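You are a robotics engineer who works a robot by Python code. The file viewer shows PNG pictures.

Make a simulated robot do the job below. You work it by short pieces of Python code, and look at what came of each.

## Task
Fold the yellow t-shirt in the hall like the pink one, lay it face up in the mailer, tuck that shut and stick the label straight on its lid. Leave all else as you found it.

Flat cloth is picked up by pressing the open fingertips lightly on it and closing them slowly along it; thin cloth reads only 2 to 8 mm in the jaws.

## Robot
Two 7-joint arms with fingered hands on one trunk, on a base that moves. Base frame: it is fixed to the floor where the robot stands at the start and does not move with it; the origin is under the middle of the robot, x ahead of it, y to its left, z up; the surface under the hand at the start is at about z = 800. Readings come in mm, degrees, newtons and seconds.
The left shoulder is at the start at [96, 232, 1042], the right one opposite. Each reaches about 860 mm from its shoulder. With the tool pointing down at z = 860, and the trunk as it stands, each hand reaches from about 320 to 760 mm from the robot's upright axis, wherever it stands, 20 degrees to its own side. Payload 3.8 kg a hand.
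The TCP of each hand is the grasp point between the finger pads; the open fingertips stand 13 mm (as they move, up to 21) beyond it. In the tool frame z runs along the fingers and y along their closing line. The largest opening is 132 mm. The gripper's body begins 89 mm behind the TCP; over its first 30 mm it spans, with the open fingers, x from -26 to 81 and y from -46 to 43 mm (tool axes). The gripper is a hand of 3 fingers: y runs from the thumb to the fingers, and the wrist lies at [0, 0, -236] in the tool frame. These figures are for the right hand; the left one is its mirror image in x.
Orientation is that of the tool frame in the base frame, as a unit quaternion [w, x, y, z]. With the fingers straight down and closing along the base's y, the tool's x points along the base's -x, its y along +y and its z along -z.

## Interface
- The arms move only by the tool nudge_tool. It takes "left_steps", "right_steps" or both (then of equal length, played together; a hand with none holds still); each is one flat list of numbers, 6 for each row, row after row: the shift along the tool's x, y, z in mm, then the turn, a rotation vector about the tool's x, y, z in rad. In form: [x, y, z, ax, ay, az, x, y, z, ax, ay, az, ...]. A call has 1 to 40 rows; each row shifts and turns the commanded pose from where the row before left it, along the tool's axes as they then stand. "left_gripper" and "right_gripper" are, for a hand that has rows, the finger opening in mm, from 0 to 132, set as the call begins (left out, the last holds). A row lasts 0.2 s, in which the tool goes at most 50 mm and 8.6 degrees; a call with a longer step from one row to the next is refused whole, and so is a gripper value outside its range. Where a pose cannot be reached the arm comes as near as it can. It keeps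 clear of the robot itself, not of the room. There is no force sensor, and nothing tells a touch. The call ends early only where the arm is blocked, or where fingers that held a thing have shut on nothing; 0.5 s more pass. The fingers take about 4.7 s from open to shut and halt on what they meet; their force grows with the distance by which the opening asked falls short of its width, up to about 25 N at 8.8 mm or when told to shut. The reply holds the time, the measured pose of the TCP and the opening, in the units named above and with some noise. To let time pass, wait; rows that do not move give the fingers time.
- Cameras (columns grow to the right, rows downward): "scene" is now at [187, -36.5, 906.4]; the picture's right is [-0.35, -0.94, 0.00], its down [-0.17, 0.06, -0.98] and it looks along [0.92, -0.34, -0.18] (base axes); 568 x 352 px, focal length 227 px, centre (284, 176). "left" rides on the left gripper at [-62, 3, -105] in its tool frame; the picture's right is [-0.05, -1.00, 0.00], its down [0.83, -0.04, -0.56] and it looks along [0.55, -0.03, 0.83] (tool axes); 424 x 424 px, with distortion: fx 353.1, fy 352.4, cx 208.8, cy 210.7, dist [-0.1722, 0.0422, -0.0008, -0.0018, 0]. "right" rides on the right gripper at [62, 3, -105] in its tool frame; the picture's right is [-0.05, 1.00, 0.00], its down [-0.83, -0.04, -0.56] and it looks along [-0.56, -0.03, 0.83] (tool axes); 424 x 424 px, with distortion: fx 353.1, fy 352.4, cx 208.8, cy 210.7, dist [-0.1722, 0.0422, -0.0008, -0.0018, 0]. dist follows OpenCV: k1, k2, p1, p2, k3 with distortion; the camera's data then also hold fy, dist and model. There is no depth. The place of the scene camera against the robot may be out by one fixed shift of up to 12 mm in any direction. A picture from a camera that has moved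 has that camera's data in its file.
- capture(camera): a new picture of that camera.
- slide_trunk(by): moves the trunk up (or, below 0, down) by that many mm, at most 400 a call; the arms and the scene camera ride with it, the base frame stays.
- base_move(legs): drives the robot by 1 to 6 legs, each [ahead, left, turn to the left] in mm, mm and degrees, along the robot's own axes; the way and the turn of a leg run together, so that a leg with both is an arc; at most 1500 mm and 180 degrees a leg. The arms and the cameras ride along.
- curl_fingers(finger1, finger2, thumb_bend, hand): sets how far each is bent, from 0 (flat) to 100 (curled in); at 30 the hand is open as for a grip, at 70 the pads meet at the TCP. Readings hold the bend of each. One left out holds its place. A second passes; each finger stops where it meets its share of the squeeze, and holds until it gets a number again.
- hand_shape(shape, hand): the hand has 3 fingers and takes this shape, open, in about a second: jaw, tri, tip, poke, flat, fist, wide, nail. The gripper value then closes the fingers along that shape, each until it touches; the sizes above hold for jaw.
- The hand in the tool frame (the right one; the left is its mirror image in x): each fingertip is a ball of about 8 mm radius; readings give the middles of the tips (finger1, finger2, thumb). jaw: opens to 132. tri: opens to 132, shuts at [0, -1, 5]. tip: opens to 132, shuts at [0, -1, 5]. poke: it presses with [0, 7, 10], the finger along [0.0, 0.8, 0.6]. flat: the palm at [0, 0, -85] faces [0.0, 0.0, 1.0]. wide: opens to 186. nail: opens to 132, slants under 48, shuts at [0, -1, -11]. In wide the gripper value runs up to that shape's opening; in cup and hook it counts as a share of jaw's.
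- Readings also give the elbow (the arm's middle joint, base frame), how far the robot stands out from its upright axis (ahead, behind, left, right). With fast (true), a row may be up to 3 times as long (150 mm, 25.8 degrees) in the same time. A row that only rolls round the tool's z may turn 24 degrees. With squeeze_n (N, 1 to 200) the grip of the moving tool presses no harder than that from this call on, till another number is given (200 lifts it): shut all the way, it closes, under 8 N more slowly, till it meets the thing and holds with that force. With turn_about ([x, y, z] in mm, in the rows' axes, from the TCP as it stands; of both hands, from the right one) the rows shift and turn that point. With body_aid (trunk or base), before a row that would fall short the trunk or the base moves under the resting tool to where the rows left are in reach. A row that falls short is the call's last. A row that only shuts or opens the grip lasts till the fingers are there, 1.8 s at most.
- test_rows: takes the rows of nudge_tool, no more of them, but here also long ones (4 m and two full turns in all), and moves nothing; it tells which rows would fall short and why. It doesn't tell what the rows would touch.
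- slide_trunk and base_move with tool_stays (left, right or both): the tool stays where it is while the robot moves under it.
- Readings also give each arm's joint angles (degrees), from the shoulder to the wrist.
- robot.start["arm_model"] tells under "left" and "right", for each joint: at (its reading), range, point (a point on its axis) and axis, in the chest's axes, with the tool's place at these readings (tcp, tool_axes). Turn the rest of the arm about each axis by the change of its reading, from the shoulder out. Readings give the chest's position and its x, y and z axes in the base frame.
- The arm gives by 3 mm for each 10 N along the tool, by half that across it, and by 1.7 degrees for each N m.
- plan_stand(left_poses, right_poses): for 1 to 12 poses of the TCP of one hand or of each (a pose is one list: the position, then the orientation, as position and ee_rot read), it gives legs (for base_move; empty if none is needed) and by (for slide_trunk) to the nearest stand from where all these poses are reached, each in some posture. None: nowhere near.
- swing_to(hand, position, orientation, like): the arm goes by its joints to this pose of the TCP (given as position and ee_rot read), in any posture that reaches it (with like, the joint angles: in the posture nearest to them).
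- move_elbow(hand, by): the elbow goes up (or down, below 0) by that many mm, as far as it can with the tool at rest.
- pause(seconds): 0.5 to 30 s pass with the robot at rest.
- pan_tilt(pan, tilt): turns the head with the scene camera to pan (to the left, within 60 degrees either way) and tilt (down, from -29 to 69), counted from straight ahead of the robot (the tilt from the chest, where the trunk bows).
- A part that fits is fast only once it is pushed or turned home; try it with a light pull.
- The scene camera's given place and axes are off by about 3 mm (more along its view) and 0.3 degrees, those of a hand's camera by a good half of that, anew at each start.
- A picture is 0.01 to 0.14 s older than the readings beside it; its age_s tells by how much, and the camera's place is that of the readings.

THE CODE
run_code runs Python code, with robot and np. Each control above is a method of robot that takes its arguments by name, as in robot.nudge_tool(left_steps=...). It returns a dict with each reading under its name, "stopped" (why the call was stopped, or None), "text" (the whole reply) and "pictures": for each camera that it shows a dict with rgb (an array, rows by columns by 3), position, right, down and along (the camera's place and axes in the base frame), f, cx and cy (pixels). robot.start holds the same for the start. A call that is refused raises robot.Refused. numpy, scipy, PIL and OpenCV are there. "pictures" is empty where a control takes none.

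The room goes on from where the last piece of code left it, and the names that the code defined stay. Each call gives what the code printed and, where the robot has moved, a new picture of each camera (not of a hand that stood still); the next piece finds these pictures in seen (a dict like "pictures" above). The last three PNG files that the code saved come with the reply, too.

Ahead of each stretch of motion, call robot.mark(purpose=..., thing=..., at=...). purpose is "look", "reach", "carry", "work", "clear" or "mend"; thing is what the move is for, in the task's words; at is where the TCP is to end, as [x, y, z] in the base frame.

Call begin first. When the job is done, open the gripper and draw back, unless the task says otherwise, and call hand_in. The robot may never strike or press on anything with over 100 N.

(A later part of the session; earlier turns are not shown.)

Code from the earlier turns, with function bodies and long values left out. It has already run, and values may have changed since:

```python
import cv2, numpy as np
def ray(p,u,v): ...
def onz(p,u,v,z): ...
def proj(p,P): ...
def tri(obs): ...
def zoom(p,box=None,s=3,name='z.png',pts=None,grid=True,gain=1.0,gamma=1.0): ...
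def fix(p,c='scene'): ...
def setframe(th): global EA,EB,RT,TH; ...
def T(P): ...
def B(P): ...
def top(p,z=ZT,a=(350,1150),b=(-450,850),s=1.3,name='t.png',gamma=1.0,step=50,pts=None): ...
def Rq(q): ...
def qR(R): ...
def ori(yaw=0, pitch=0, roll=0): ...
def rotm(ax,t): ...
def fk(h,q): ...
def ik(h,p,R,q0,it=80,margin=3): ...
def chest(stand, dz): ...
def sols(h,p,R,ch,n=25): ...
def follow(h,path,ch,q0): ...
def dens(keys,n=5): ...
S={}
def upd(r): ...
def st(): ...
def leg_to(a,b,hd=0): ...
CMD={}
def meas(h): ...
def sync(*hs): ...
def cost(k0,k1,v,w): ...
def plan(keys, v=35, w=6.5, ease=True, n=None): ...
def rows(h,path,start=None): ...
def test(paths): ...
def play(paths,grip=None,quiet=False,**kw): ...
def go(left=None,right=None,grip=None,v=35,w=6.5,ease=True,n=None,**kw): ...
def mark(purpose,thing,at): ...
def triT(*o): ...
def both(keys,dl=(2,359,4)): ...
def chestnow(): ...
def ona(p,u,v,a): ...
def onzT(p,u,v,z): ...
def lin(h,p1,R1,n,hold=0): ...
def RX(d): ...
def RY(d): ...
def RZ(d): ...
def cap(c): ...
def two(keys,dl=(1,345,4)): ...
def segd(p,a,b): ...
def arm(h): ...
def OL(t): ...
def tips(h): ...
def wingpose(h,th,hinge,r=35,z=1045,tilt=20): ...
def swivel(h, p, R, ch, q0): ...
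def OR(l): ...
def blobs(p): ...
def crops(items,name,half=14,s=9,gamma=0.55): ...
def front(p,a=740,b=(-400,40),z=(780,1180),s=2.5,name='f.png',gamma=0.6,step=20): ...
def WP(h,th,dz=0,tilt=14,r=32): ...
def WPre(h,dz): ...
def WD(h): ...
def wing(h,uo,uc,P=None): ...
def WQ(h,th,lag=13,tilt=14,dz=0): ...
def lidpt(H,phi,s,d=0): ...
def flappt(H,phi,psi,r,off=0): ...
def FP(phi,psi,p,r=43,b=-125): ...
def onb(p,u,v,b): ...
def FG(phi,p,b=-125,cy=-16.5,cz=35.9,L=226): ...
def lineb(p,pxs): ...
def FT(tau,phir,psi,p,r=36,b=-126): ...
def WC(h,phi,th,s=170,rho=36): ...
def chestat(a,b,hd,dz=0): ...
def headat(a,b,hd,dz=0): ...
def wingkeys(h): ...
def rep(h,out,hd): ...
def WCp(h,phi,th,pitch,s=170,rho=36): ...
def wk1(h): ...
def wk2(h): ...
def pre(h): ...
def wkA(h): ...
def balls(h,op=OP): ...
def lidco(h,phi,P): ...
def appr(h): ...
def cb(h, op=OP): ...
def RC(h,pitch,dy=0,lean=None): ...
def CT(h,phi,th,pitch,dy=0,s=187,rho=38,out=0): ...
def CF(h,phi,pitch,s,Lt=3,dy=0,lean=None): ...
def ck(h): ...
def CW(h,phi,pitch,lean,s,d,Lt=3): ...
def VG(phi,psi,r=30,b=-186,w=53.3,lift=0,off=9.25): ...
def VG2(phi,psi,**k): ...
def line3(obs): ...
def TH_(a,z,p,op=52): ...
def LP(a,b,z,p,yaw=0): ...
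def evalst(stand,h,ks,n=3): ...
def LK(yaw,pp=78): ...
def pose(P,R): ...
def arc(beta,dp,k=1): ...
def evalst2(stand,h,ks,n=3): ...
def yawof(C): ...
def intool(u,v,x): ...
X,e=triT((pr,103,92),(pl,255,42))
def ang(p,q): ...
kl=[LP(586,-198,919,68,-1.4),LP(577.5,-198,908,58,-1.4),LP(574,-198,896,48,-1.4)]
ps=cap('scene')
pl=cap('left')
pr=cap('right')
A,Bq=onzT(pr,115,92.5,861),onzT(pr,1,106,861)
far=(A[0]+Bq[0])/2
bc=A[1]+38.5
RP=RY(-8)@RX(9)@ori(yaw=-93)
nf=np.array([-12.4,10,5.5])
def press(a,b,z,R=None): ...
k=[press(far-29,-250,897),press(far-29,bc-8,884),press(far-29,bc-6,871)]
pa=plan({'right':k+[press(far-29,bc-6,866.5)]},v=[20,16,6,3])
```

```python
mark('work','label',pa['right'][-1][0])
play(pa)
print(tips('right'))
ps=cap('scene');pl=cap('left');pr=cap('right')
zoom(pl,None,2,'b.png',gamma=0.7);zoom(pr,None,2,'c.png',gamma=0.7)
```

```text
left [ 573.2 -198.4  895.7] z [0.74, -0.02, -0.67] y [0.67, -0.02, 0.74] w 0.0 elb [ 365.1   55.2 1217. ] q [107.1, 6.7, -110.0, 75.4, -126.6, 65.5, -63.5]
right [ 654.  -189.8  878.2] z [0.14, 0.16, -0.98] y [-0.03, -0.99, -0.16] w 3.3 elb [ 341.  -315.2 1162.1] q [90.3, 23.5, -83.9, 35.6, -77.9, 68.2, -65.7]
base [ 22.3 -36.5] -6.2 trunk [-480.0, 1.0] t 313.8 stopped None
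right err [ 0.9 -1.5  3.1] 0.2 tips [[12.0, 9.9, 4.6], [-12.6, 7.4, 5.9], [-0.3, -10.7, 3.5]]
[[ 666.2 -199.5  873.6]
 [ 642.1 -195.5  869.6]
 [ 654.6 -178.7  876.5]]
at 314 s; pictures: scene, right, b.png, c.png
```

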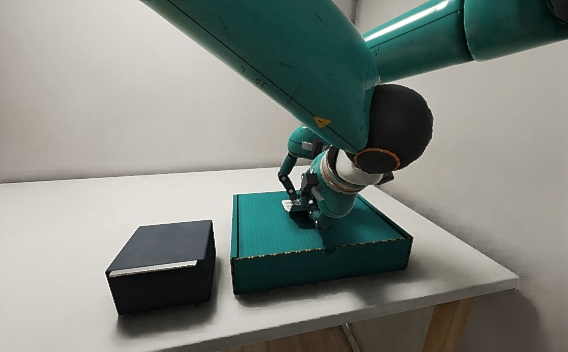

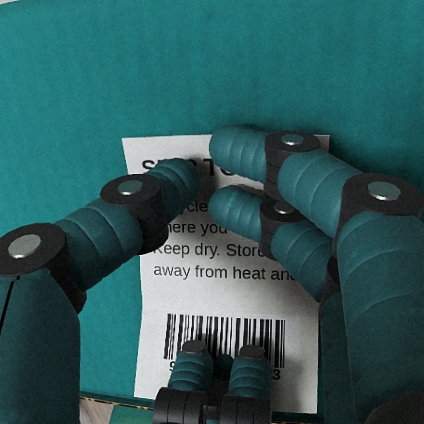

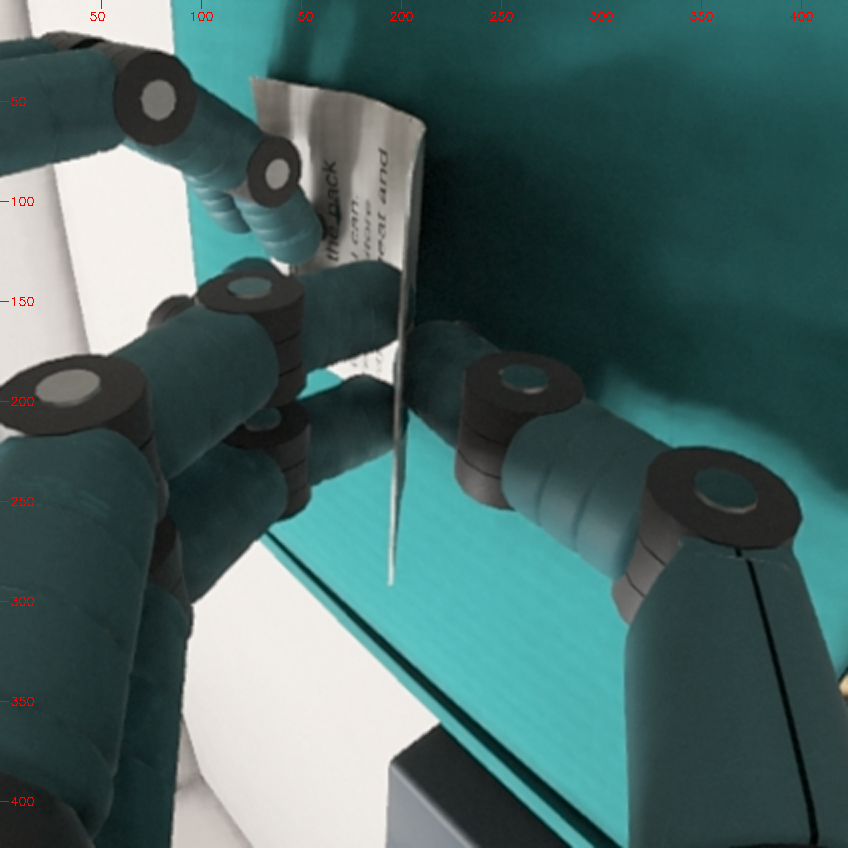

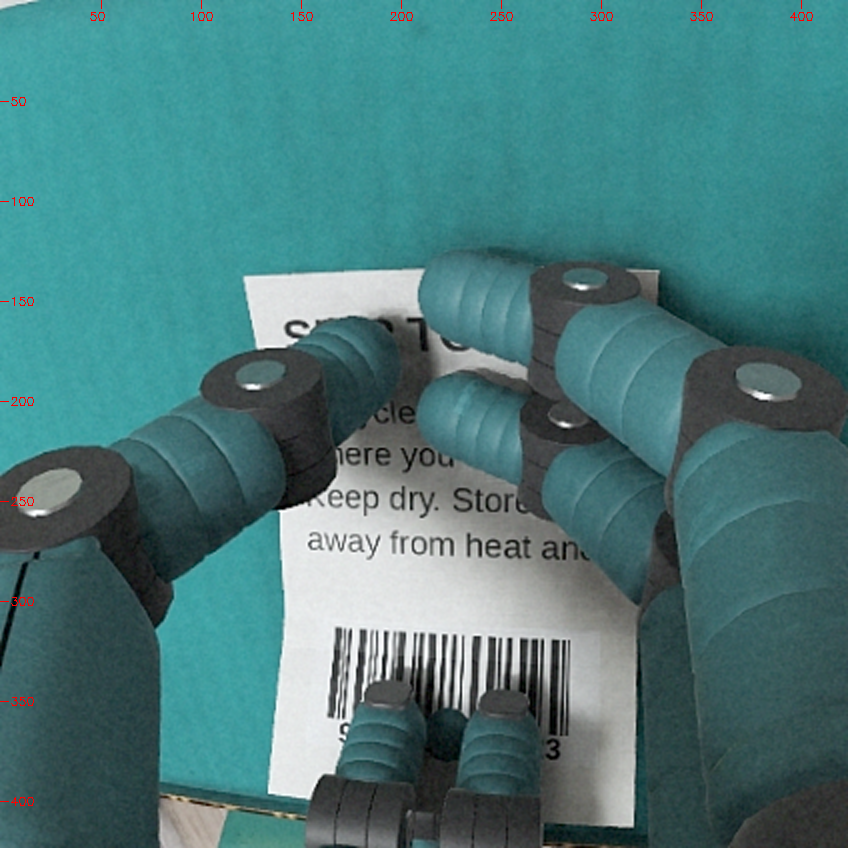

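```python
sync('left');P,R=CMD['left']
mark('clear','label',[520,-185,915])
pa={'left':lin('left',P+np.array([0,0,3]),R,3)}
play(pa,grip={'left':14},quiet=True);print(S['left_gripper_width'])
go(left=[(P+np.array([-26,0,6]),R),(np.array([520,-185,918.]),RY(5)@R)],v=[7,14])
ps=cap('scene');pl=cap('left');pr=cap('right')
zoom(pl,None,2,'b.png',gamma=0.7);zoom(pr,None,2,'c.png',gamma=0.7)
```

```text
14.4
left [ 519.4 -184.7  918.2] z [0.68, -0.02, -0.73] y [0.73, -0.02, 0.68] w 13.3 elb [ 369.2   71.  1250.1] q [111.3, 11.5, -106.3, 88.7, -121.4, 70.5, -60.8]
right [ 653.6 -187.6  878.9] z [0.14, 0.16, -0.98] y [-0.03, -0.99, -0.16] w 3.7 elb [ 342.  -314.8 1161.9] q [90.4, 23.4, -83.8, 35.5, -77.7, 68.4, -65.7]
base [ 22.3 -36.5] -6.2 trunk [-480.0, 1.0] t 318.0 stopped None
left err [-0.6  0.3  0.2] 0.3 tips [[-12.1, 14.8, 5.8], [11.6, 14.6, 4.8], [0.1, -16.6, 4.3]]
at 318 s; pictures: scene, left, b.png, c.png
```

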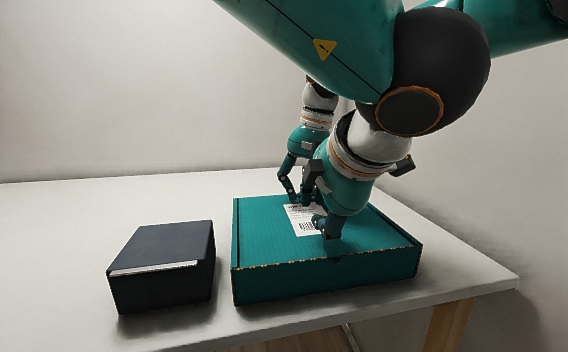

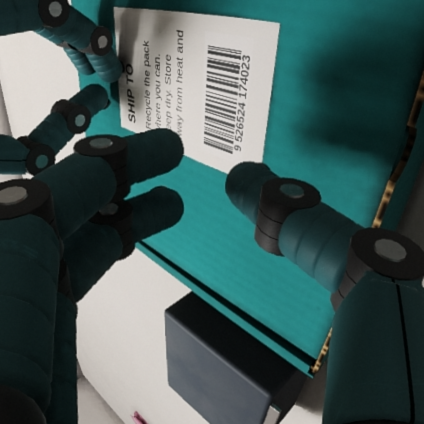

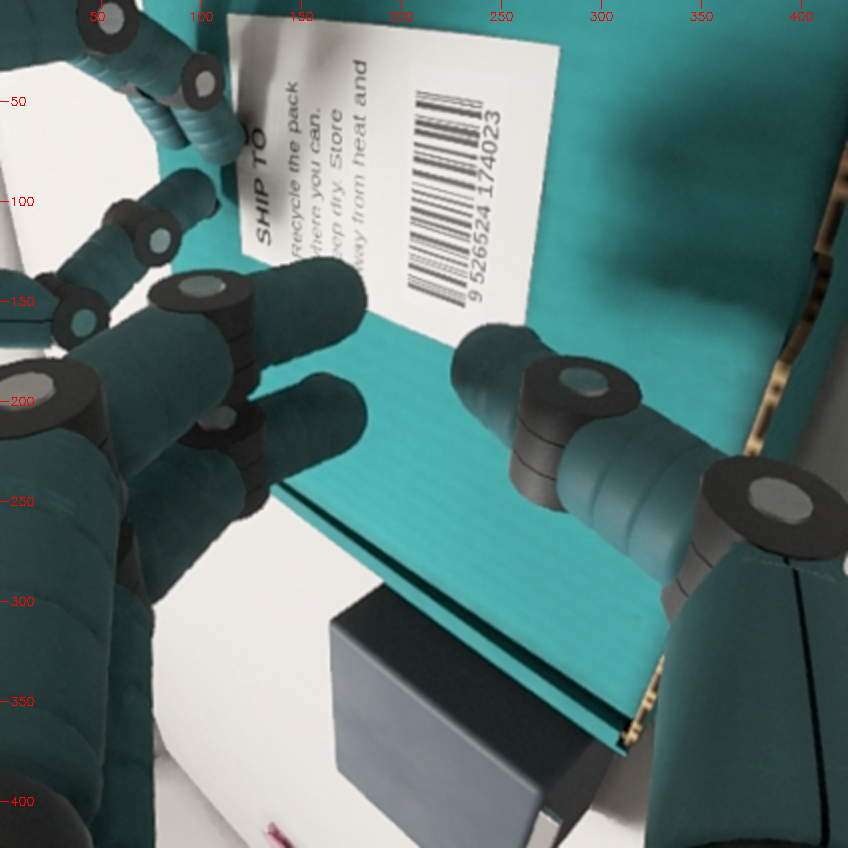

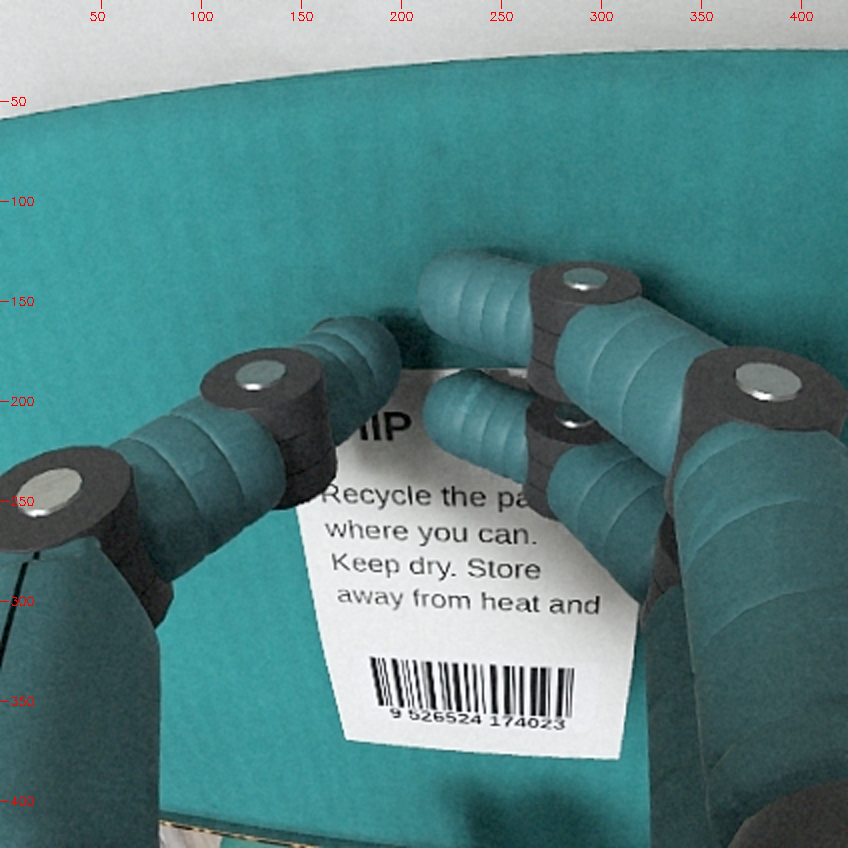

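```python
zoom(ps,(210,160,440,320),5,'a.png',gamma=0.7)
nl,nr=onzT(pr,172,369.5,861),onzT(pr,309,379.5,861);print('label near',nl,nr,ang(nr,nl)-90)
print('far pts',onzT(pr,205,184,861),onzT(pr,262,184,861))
print('left edge',onzT(pr,149,255,861),'right edge',onzT(pr,318,315,861))
b1,b2=onzT(pr,410,24.5,861),onzT(pr,5,58.5,861);print('box back',b1,b2,ang(b1,b2)-90)
print('box front',onzT(pr,85,413,860),onzT(pr,150,422,860))
C4=[onzT(ps,u,v,860) for u,v in[(421.5,244.5),(233,198.5),(230.5,269)]];print('box scene FR BL FL',C4)
print('left cam label',onzT(pl,113,6.5,863),onzT(pl,279,22.5,863),onzT(pl,121,126,863))
print(tips('right'))
```

```text
label near [ 533.1 -152.3  861. ] [ 532.5 -230.   861. ] -0.4099999999999966
far pts [ 648.1 -182.6  861. ] [ 647.7 -205.3  861. ]
left edge [ 613.3 -152.9  861. ] right edge [ 580.8 -230.9  861. ]
box back [ 704.  -256.3  861. ] [ 705.7 -104.7  861. ] -0.6400000000000006
box front [467.8 -74.6 860. ] [ 470.1 -126.4  860. ]
box scene FR BL FL [array([ 468.2, -334.9,  860. ]), array([704.1, -49.7, 860. ]), array([475.9, -45.9, 860. ])]
left cam label [ 652.6 -239.4  863. ] [ 533. -237.  863.] [ 653.6 -161.   863. ]
[[ 665.8 -197.3  874.3]
 [ 642.2 -195.   871.1]
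 [ 654.2 -176.5  877.2]]
at 318 s; pictures: a.png
```

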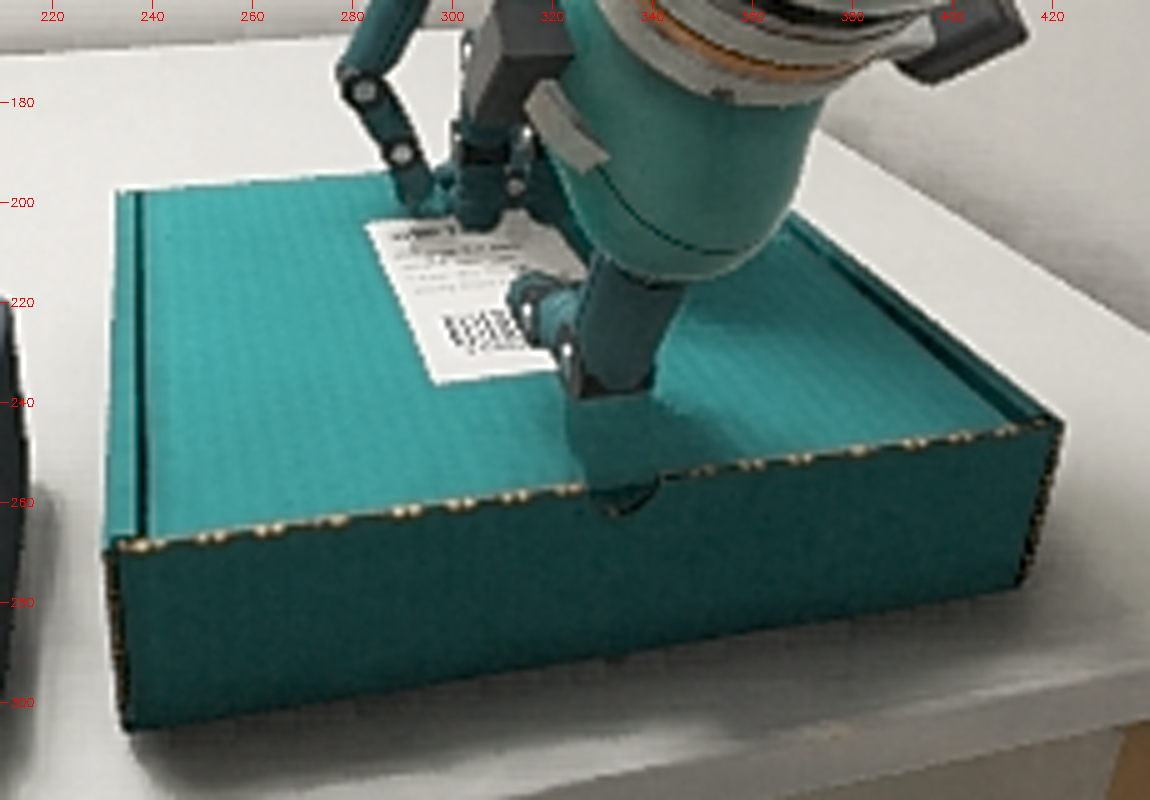

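```python
sync('left','right')
R3=RY(-5)@ori(yaw=-91);RL=ori(yaw=-1,pitch=45)
kl=[(np.array([470,-192,912.]),RL),(np.array([440,-197,885.]),RL),(np.array([440,-197,845.]),RL),(np.array([446,-197,837.]),RL)]
P=CMD['right'][0]
kr=[(P+np.array([0,0,7]),CMD['right'][1]),(np.array([645,-191,886.]),R3),(np.array([641,-191,882.]),R3),(np.array([641,-191,877.]),R3)]
pa=plan({'left':kl,'right':kr},v=[20,18,14,6],w=4);test(pa)
R4=ori(yaw=-91)
test({'left':dens([kl[-1],(np.array([474,-197,837.]),RL)],6),'right':dens([kr[-1],(np.array([552,-191,874.]),R4)],6)}) if False else None
out=follow('left',dens([CMD['left']]+kl,4),chestnow(),S['left_joint angles']);print(out[-1][0],out[-1][1],min(np.linalg.norm(o[2][5]-headat(22.3,-36.5,-6.2)) for o in out))
```

```text
every row is in reach
left fingertips at the last pose, as now bent (base frame): [[339.0, -376.0, 843.0], [349.0, -354.0, 844.0], [323.0, -356.0, 823.0]]
right fingertips at the last pose, as now bent (base frame): [[519.0, -446.0, 870.0], [497.0, -435.0, 867.0], [516.0, -422.0, 869.0]]
[ 105.3   -0.1 -111.5   89.5 -128.6   76.4  -46. ] 0.029884368489745454 139.72066837411165
at 318 s; pictures: scene
```

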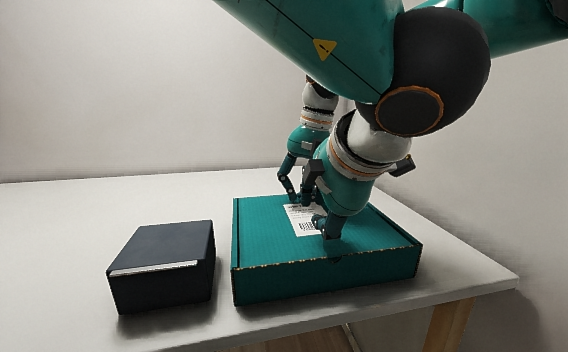

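```python
RL2=ori(yaw=-1,pitch=39);RL=ori(yaw=-1,pitch=43)
kl=[(np.array([470,-192,912.]),RL2),(np.array([438,-197,885.]),RL2),(np.array([440,-197,846.]),RL),(np.array([446,-197,837.]),RL)]
pa=plan({'left':kl,'right':kr},v=[20,18,14,6],w=4)
mark('reach','mailer and label',kl[-1][0])
play(pa,grip={'right':26})
print(tips('right'),tips('left'))
ps=cap('scene');pl=cap('left');pr=cap('right')
zoom(pl,None,2,'b.png',gamma=0.7);zoom(pr,None,2,'c.png',gamma=0.7)
```

```text
left [ 445.3 -198.   837.1] z [0.68, -0.01, -0.73] y [0.73, -0.01, 0.68] w 13.3 elb [ 351.4   29.6 1196. ] q [105.3, 0.7, -110.7, 89.3, -127.0, 75.0, -47.7]
right [ 641.4 -193.1  876.6] z [0.09, -0.0, -1.0] y [-0.02, -1.0, -0.0] w 26.6 elb [ 344.  -290.  1166.9] q [92.7, 19.5, -88.4, 33.2, -81.3, 73.6, -63.5]
base [ 22.2 -36.6] -6.2 trunk [-480.0, 1.0] t 320.9 stopped None
left err [-0.7 -1.   0.1] 0.2 tips [[-12.1, 14.8, 5.8], [11.8, 14.1, 5.2], [0.1, -16.6, 4.3]]
right err [ 0.4 -2.1 -0.4] 0.2 tips [[11.3, 21.0, 5.6], [-11.1, 20.1, 4.8], [-0.2, -22.8, 4.0]]
[[ 652.8 -214.3  872. ]
 [ 630.4 -213.   870.8]
 [ 641.9 -170.3  872.6]] [[ 459.8 -210.3  842.9]
 [ 459.3 -186.4  842.9]
 [ 436.  -197.7  822.7]]
at 321 s; pictures: scene, right, left, b.png, c.png
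```

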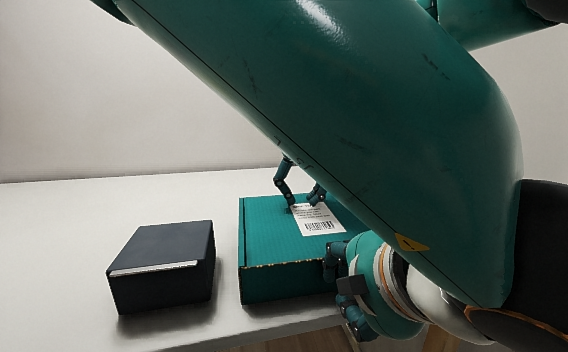

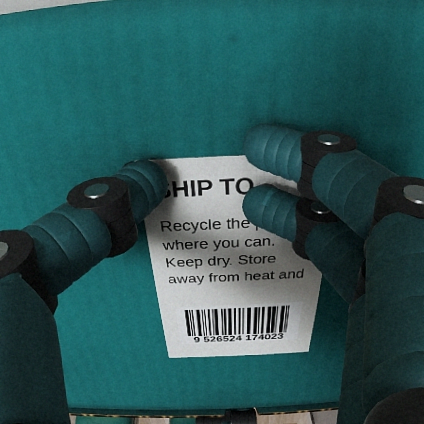

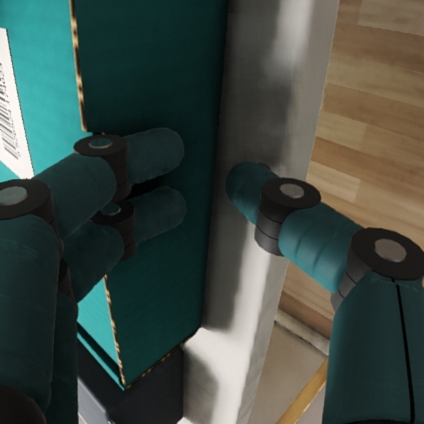

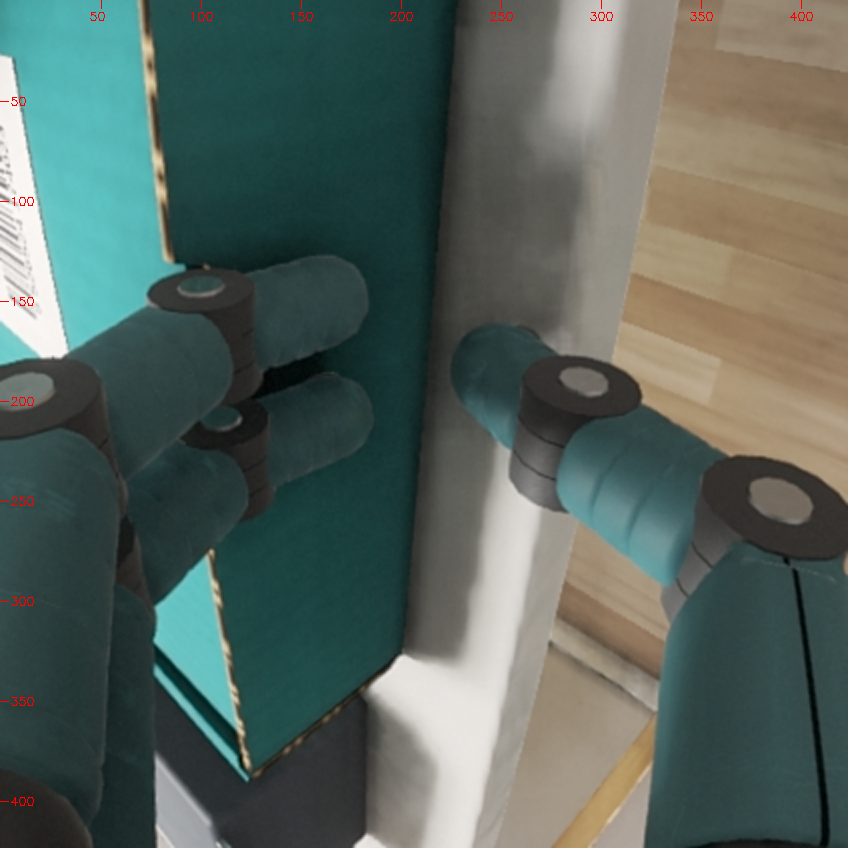

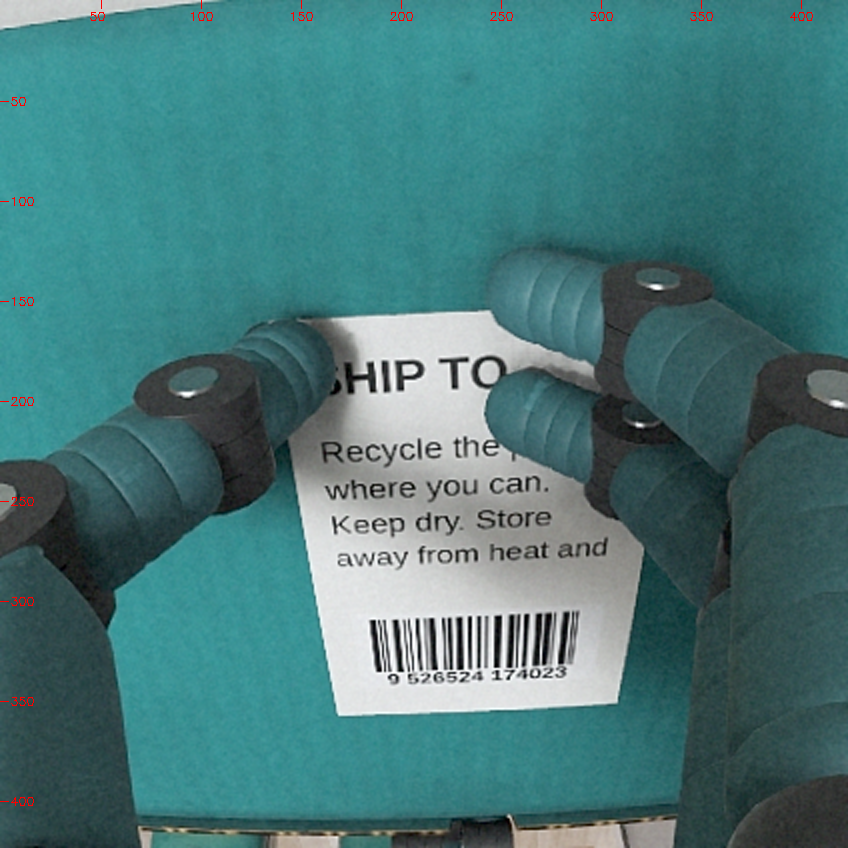

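```python
print([onzT(ps,u,v,860) for u,v in[(239,267.5),(238,198)]],onzT(pr,168.5,357,861),onzT(pr,308,351,861))
PL=CMD['left'][0]
kr=[(np.array([641,-192,873.3]),RY(-3)@ori(yaw=-91)),(np.array([600,-194,873.]),RY(-1)@ori(yaw=-91)),(np.array([557,-195,873.]),ori(yaw=-91))]
kl=[(PL+np.array([2,0,0]),RL),(PL+np.array([16,0,0]),RL),(PL+np.array([30,0,0]),RL)]
pa=plan({'left':kl,'right':kr},v=[2,8,8]);print(len(pa['left']));test(pa)
```

```text
[array([476.5, -57.1, 860. ]), array([705. , -60.9, 860. ])] [ 533.6 -163.4  861. ] [ 532.1 -240.5  861. ]
15
every row is in reach
left fingertips at the last pose, as now bent (base frame): [[367.0, -389.0, 843.0], [376.0, -367.0, 843.0], [350.0, -368.0, 823.0]]
right fingertips at the last pose, as now bent (base frame): [[435.0, -426.0, 864.0], [414.0, -415.0, 864.0], [442.0, -382.0, 865.0]]
at 321 s; pictures: scene
```

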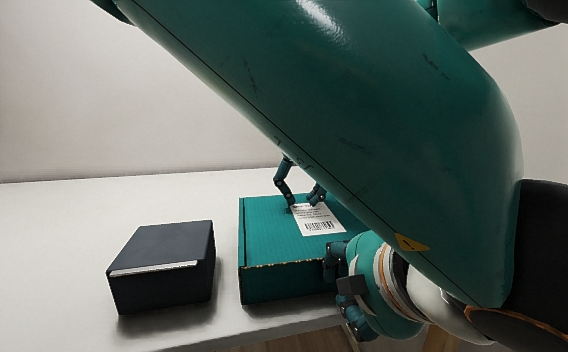

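```python
kr=[(np.array([639,-191,877.3]),RY(-3)@ori(yaw=-91)),(np.array([600,-193,877.5]),RY(-1)@ori(yaw=-91)),(np.array([557,-194,877.5]),ori(yaw=-91))]
pa=plan({'left':kl,'right':kr},v=[2,8,8])
mark('work','label',kr[-1][0])
play(pa)
print(tips('right'))
ps=cap('scene');pl=cap('left');pr=cap('right')
zoom(pl,None,2,'b.png',gamma=0.7);zoom(pr,None,2,'c.png',gamma=0.7)
```

```text
left [ 477.3 -198.2  837.5] z [0.68, -0.01, -0.73] y [0.73, -0.01, 0.68] w 13.3 elb [ 355.7   36.9 1196.1] q [104.8, 2.1, -111.2, 85.1, -126.7, 71.4, -51.9]
right [ 557.4 -195.8  874.5] z [0.0, 0.0, -1.0] y [-0.02, -1.0, -0.0] w 26.3 elb [ 330.6 -374.1 1191.1] q [92.4, 35.2, -90.0, 67.9, -82.9, 73.5, -44.8]
base [ 22.3 -36.5] -6.2 trunk [-480.0, 1.0] t 324.1 stopped None
left err [ 1.3 -1.2  0.5] 0.2 tips [[-12.1, 14.8, 5.8], [12.0, 15.5, 5.7], [0.1, -16.6, 4.3]]
right err [ 0.4 -1.8 -3. ] 0.2 tips [[11.3, 21.0, 5.6], [-12.0, 20.6, 4.9], [-0.2, -22.8, 4.0]]
[[ 568.3 -217.   868.9]
 [ 545.  -216.1  869.5]
 [ 557.6 -173.   870.5]]
at 324 s; pictures: scene, right, left, b.png, c.png
```

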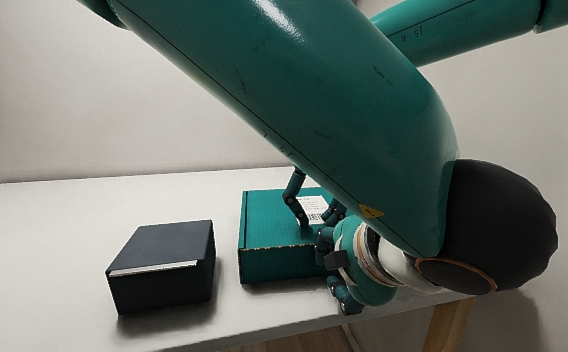

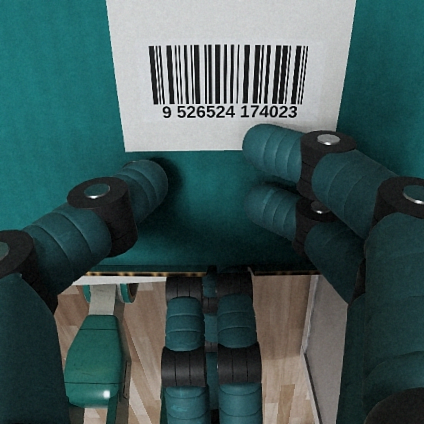

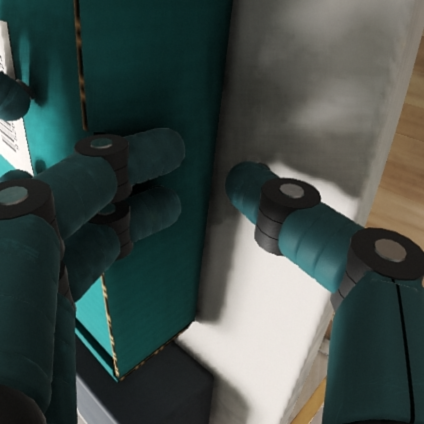

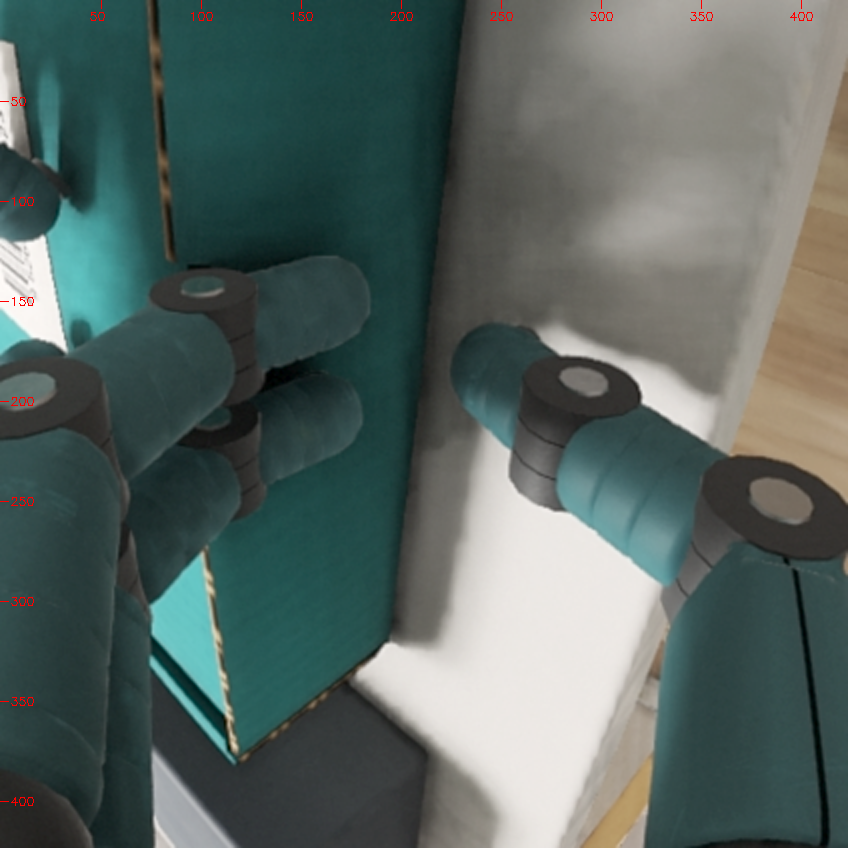

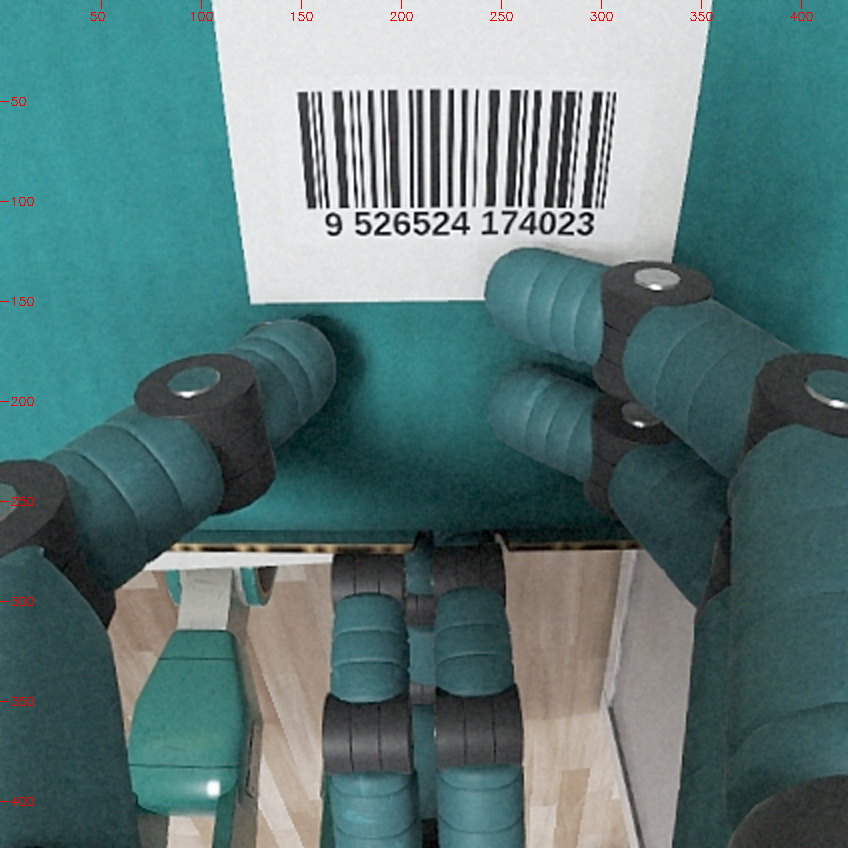

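```python
R4=ori(yaw=-91);PL=CMD['left'][0]
kr=[(np.array([562,-195,884.]),R4),(np.array([582,-198,884.]),R4),(np.array([586,-198,878.]),R4),(np.array([586,-198,874.8]),R4)]
kl=[(PL+np.array([-10,0,2]),RL),(PL+np.array([-20,0,22]),ori(yaw=-1,pitch=36)),(np.array([455,-195,885.]),ori(yaw=-1,pitch=28)),(np.array([455,-190,905.]),ori(yaw=-1,pitch=22))]
pa=plan({'left':kl,'right':kr},v=[10,16,16,8],w=5)
pa={h:p+[p[-1]]*2 for h,p in pa.items()}
test(pa)
mark('work','label',kr[-1][0])
play(pa);print(tips('right'))
```

```text
every row is in reach
left fingertips at the last pose, as now bent (base frame): [[351.0, -375.0, 905.0], [362.0, -353.0, 906.0], [330.0, -352.0, 895.0]]
right fingertips at the last pose, as now bent (base frame): [[460.0, -440.0, 866.0], [438.0, -430.0, 866.0], [467.0, -396.0, 867.0]]
left [ 455.6 -191.   904.5] z [0.37, -0.01, -0.93] y [0.93, -0.01, 0.37] w 12.9 elb [ 374.7   84.3 1242.9] q [108.7, 13.7, -97.9, 87.3, -101.6, 69.4, -74.0]
right [ 586.7 -198.8  874.5] z [0.0, 0.0, -1.0] y [-0.02, -1.0, -0.0] w 24.4 elb [ 337.6 -347.2 1181.2] q [92.1, 30.0, -89.0, 55.3, -81.4, 75.4, -52.4]
base [ 22.3 -36.5] -6.2 trunk [-480.0, 1.0] t 326.8 stopped None
left err [ 0.6 -1.  -0.5] 0.2 tips [[-12.1, 14.8, 5.8], [12.7, 14.6, 5.3], [0.1, -16.6, 4.3]]
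right err [ 0.7 -0.8 -0.3] 0.2 tips [[11.3, 21.0, 5.6], [-12.0, 20.6, 4.9], [0.2, -20.7, 3.6]]
[[ 597.7 -220.   868.9]
 [ 574.4 -219.2  869.6]
 [ 587.3 -178.1  870.9]]
at 327 s; pictures: scene, right, left
```

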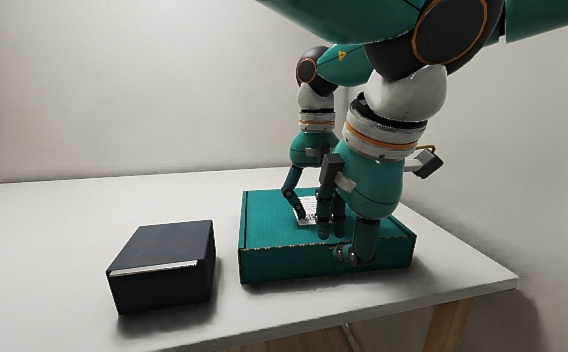

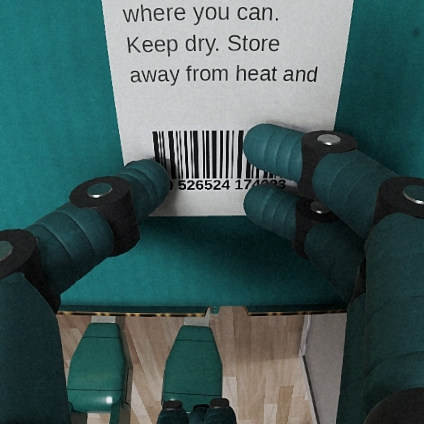

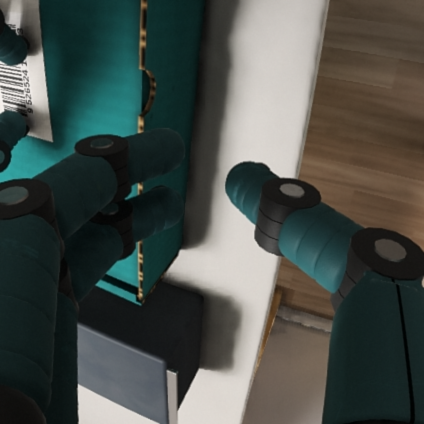

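```python
kr=[(np.array([586,-198,905.]),R4),(np.array([565,-225,970.]),R4),(np.array([520,-270,1040.]),ori(yaw=-100))]
kl=[(np.array([457,-170,940.]),ori(pitch=15)),(np.array([462,-30,990.]),ori(pitch=10)),(np.array([455,170,1030.]),ori(pitch=10))]
pa=plan({'left':kl,'right':kr},v=[14,40,42]);test(pa)
out=follow('right',pa['right'],chestnow(),S['right_joint angles']);print(min(o[2][3][1] for o in out))
out=follow('left',pa['left'],chestnow(),S['left_joint angles']);print(min(np.linalg.norm(o[2][5]-headat(22.3,-36.5,-6.2)) for o in out))
```

```text
every row is in reach
left fingertips at the last pose, as now bent (base frame): [[496.0, -44.0, 1025.0], [505.0, -22.0, 1026.0], [472.0, -21.0, 1022.0]]
right fingertips at the last pose, as now bent (base frame): [[367.0, -480.0, 1032.0], [347.0, -467.0, 1032.0], [381.0, -438.0, 1033.0]]
-449.2860530134225
197.76325450884408
at 327 s; pictures: scene
```

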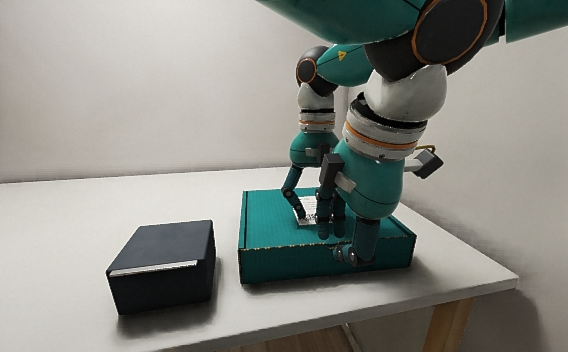

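```python
mark('clear','label',kr[-1][0])
play({h:p[:3] for h,p in pa.items()},quiet=True)
play({h:p[3:] for h,p in pa.items()},grip={'left':60,'right':60})
ps=cap('scene');pl=cap('left');pr=cap('right')
zoom(ps,(90,160,440,330),4,'a.png',gamma=0.7);zoom(pr,None,2,'c.png',gamma=0.7);zoom(pl,None,2,'b.png',gamma=0.7)
```

```text
left [ 456.8  169.2 1028.3] z [0.17, -0.0, -0.98] y [0.98, -0.0, 0.17] w 59.9 elb [ 269.7  426.  1312. ] q [107.6, 82.0, -92.8, 122.9, -83.1, 74.5, -112.1]
right [ 520.7 -271.1 1036.4] z [0.0, -0.0, -1.0] y [-0.18, -0.98, 0.0] w 58.8 elb [ 280.5 -449.4 1284. ] q [103.8, 54.9, -85.9, 82.9, -74.2, 86.3, -37.6]
base [ 22.3 -36.5] -6.2 trunk [-480.0, 1.0] t 330.5 stopped None
left err [ 1.8 -0.8 -1.7] 0.3 tips [[-11.9, 38.0, 5.9], [12.0, 37.7, 5.6], [-0.8, -38.6, 4.9]]
right err [ 0.7 -1.1 -3.6] 0.3 tips [[12.0, 38.6, 4.9], [-11.8, 37.6, 5.3], [-0.2, -39.7, 4.3]]
at 331 s; pictures: scene, right, left, a.png, c.png, b.png
```

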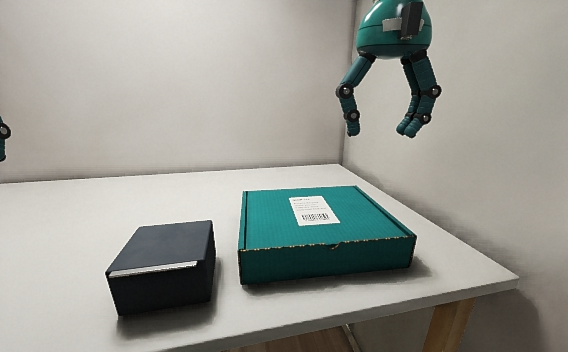

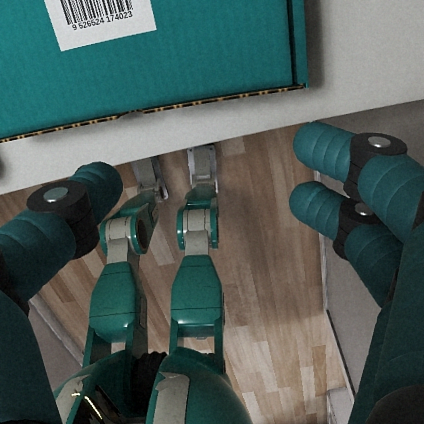

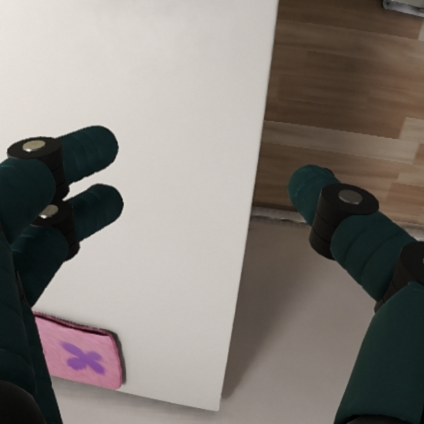

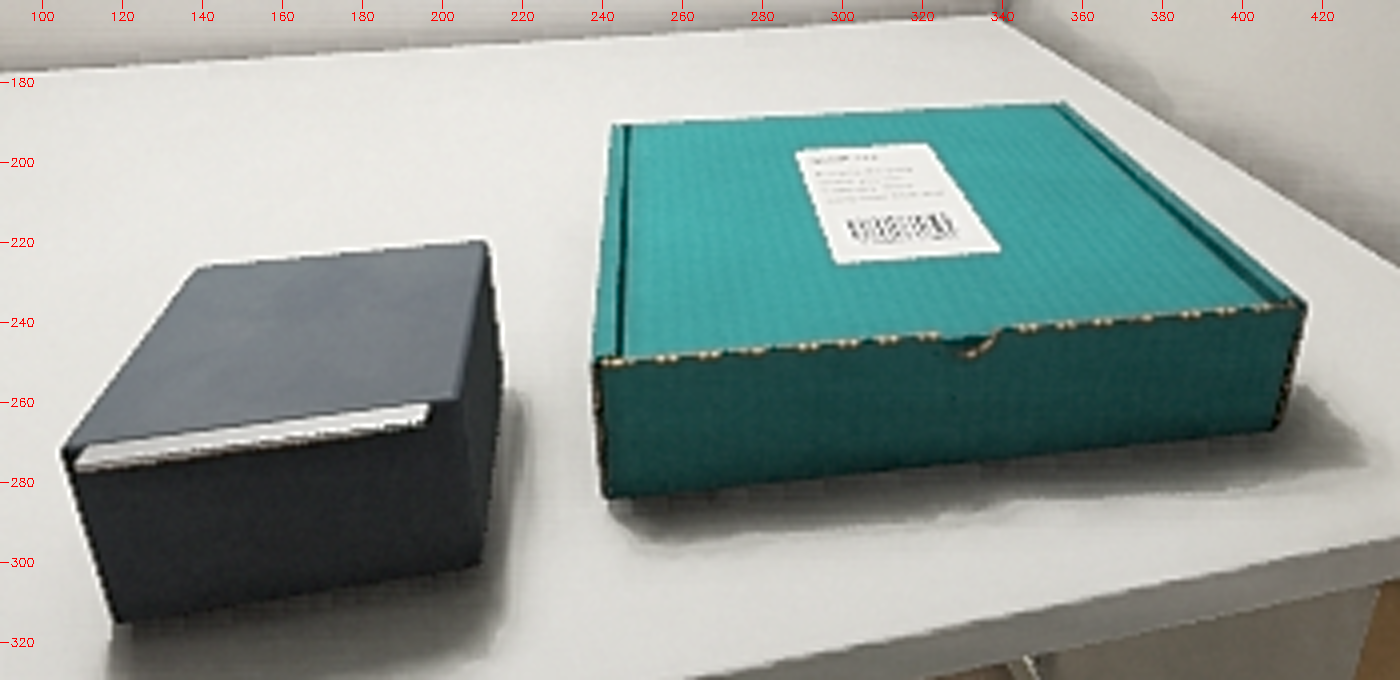

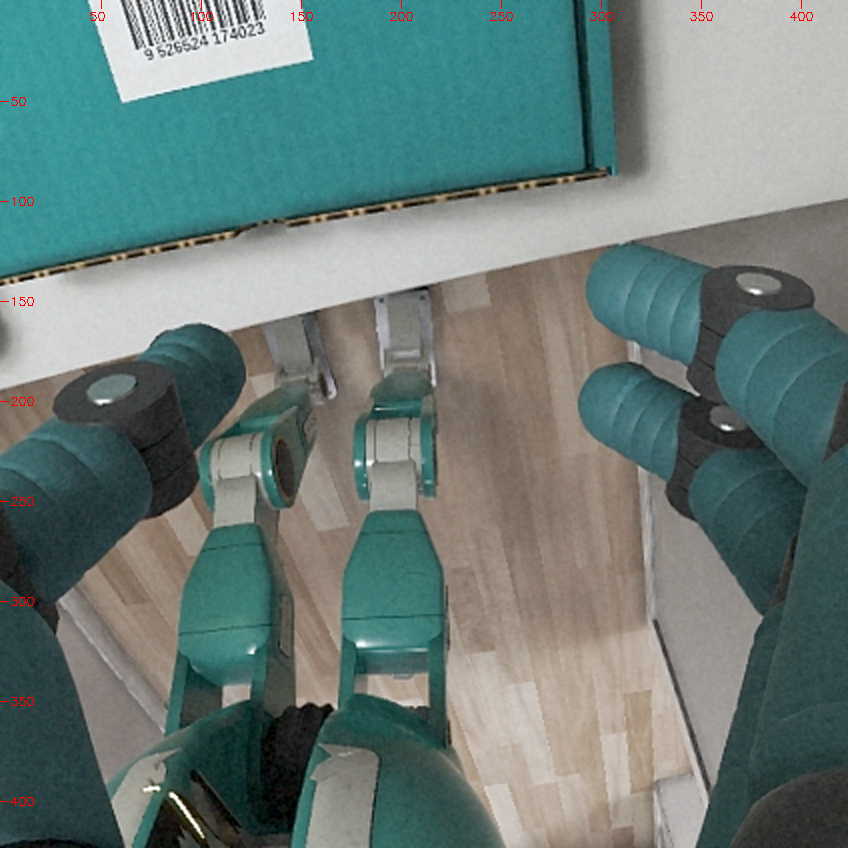

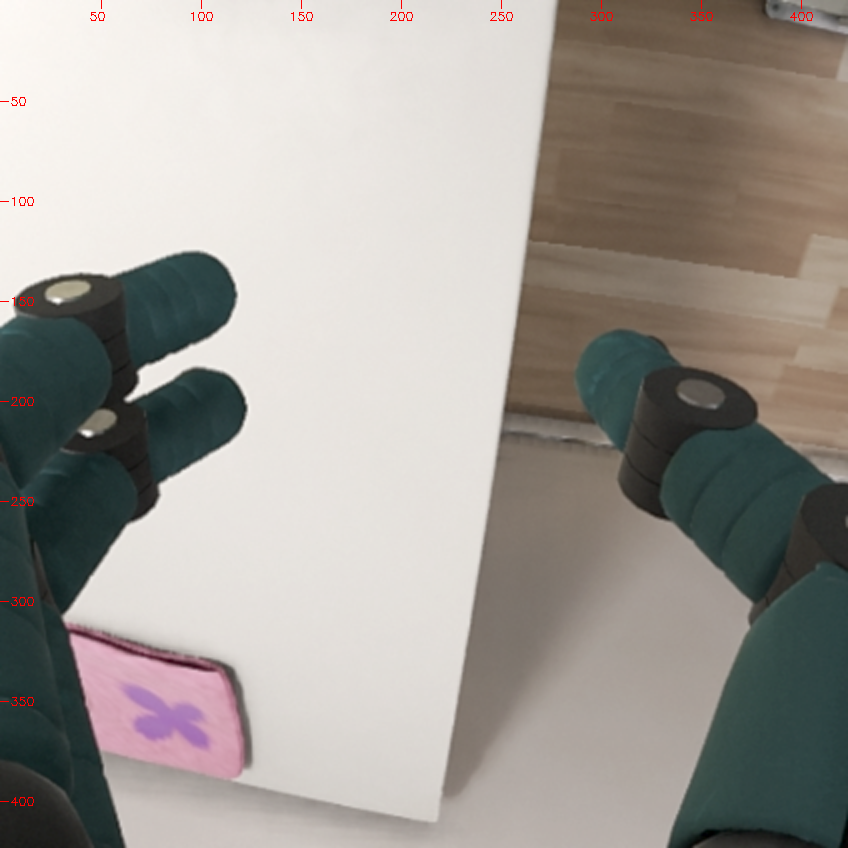

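```python
r=robot.pause(seconds=3)
ps=cap('scene');pr=cap('right')
Lq=[onzT(ps,u,v,860.5) for u,v in[(339.5,222.2),(322,195),(288.3,197),(298.3,225.3)]]
C4=[onzT(ps,u,v,860) for u,v in[(416,235.5),(355,184.7),(242.7,190.7),(237.8,249)]]
print('label',np.round(Lq,1).tolist(),yawof(Lq),np.mean(Lq,0));print('box',np.round(C4,1).tolist(),yawof(C4),np.mean(C4,0))
A,Bq=onzT(pr,156,29,860.5),onzT(pr,61,50,860.5);print('label near edge',ang(A,Bq)-90)
A,Bq=onzT(pr,300,89,860),onzT(pr,5,141.5,860);print('box front',ang(A,Bq)-90)
zoom(ps,(220,170,430,300),6,'a.png',gamma=0.7)
```

```text
label [[557.8, -240.1, 860.5], [680.9, -253.9, 860.5], [686.5, -174.1, 860.5], [563.3, -163.6, 860.5]] (np.float64(-5.621807400834731), np.float64(-4.053532144357869)) [ 622.1 -207.9  860.5]
box [[492.3, -345.9, 860.0], [727.1, -363.7, 860.0], [747.8, -73.3, 860.0], [518.2, -56.4, 860.0]] (np.float64(-4.267926304588919), np.float64(-4.595498884772375)) [ 621.3 -209.8  860. ]
label near edge -4.0
box front -3.8799999999999955
at 334 s; pictures: scene, a.png
```

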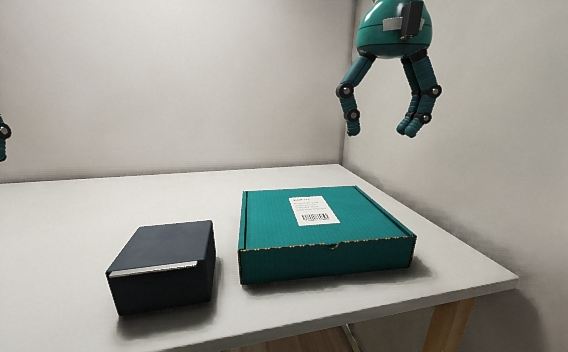

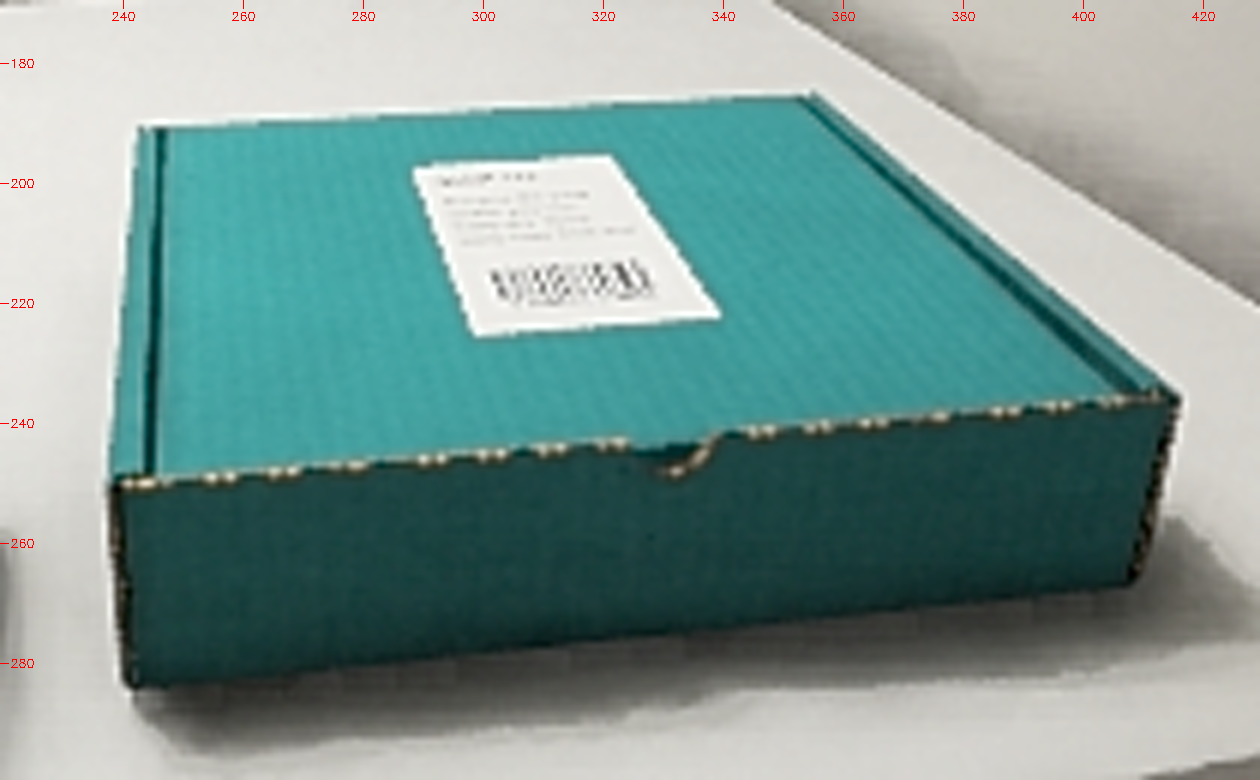

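Request:
hand_in()

```text
Handed in.
```

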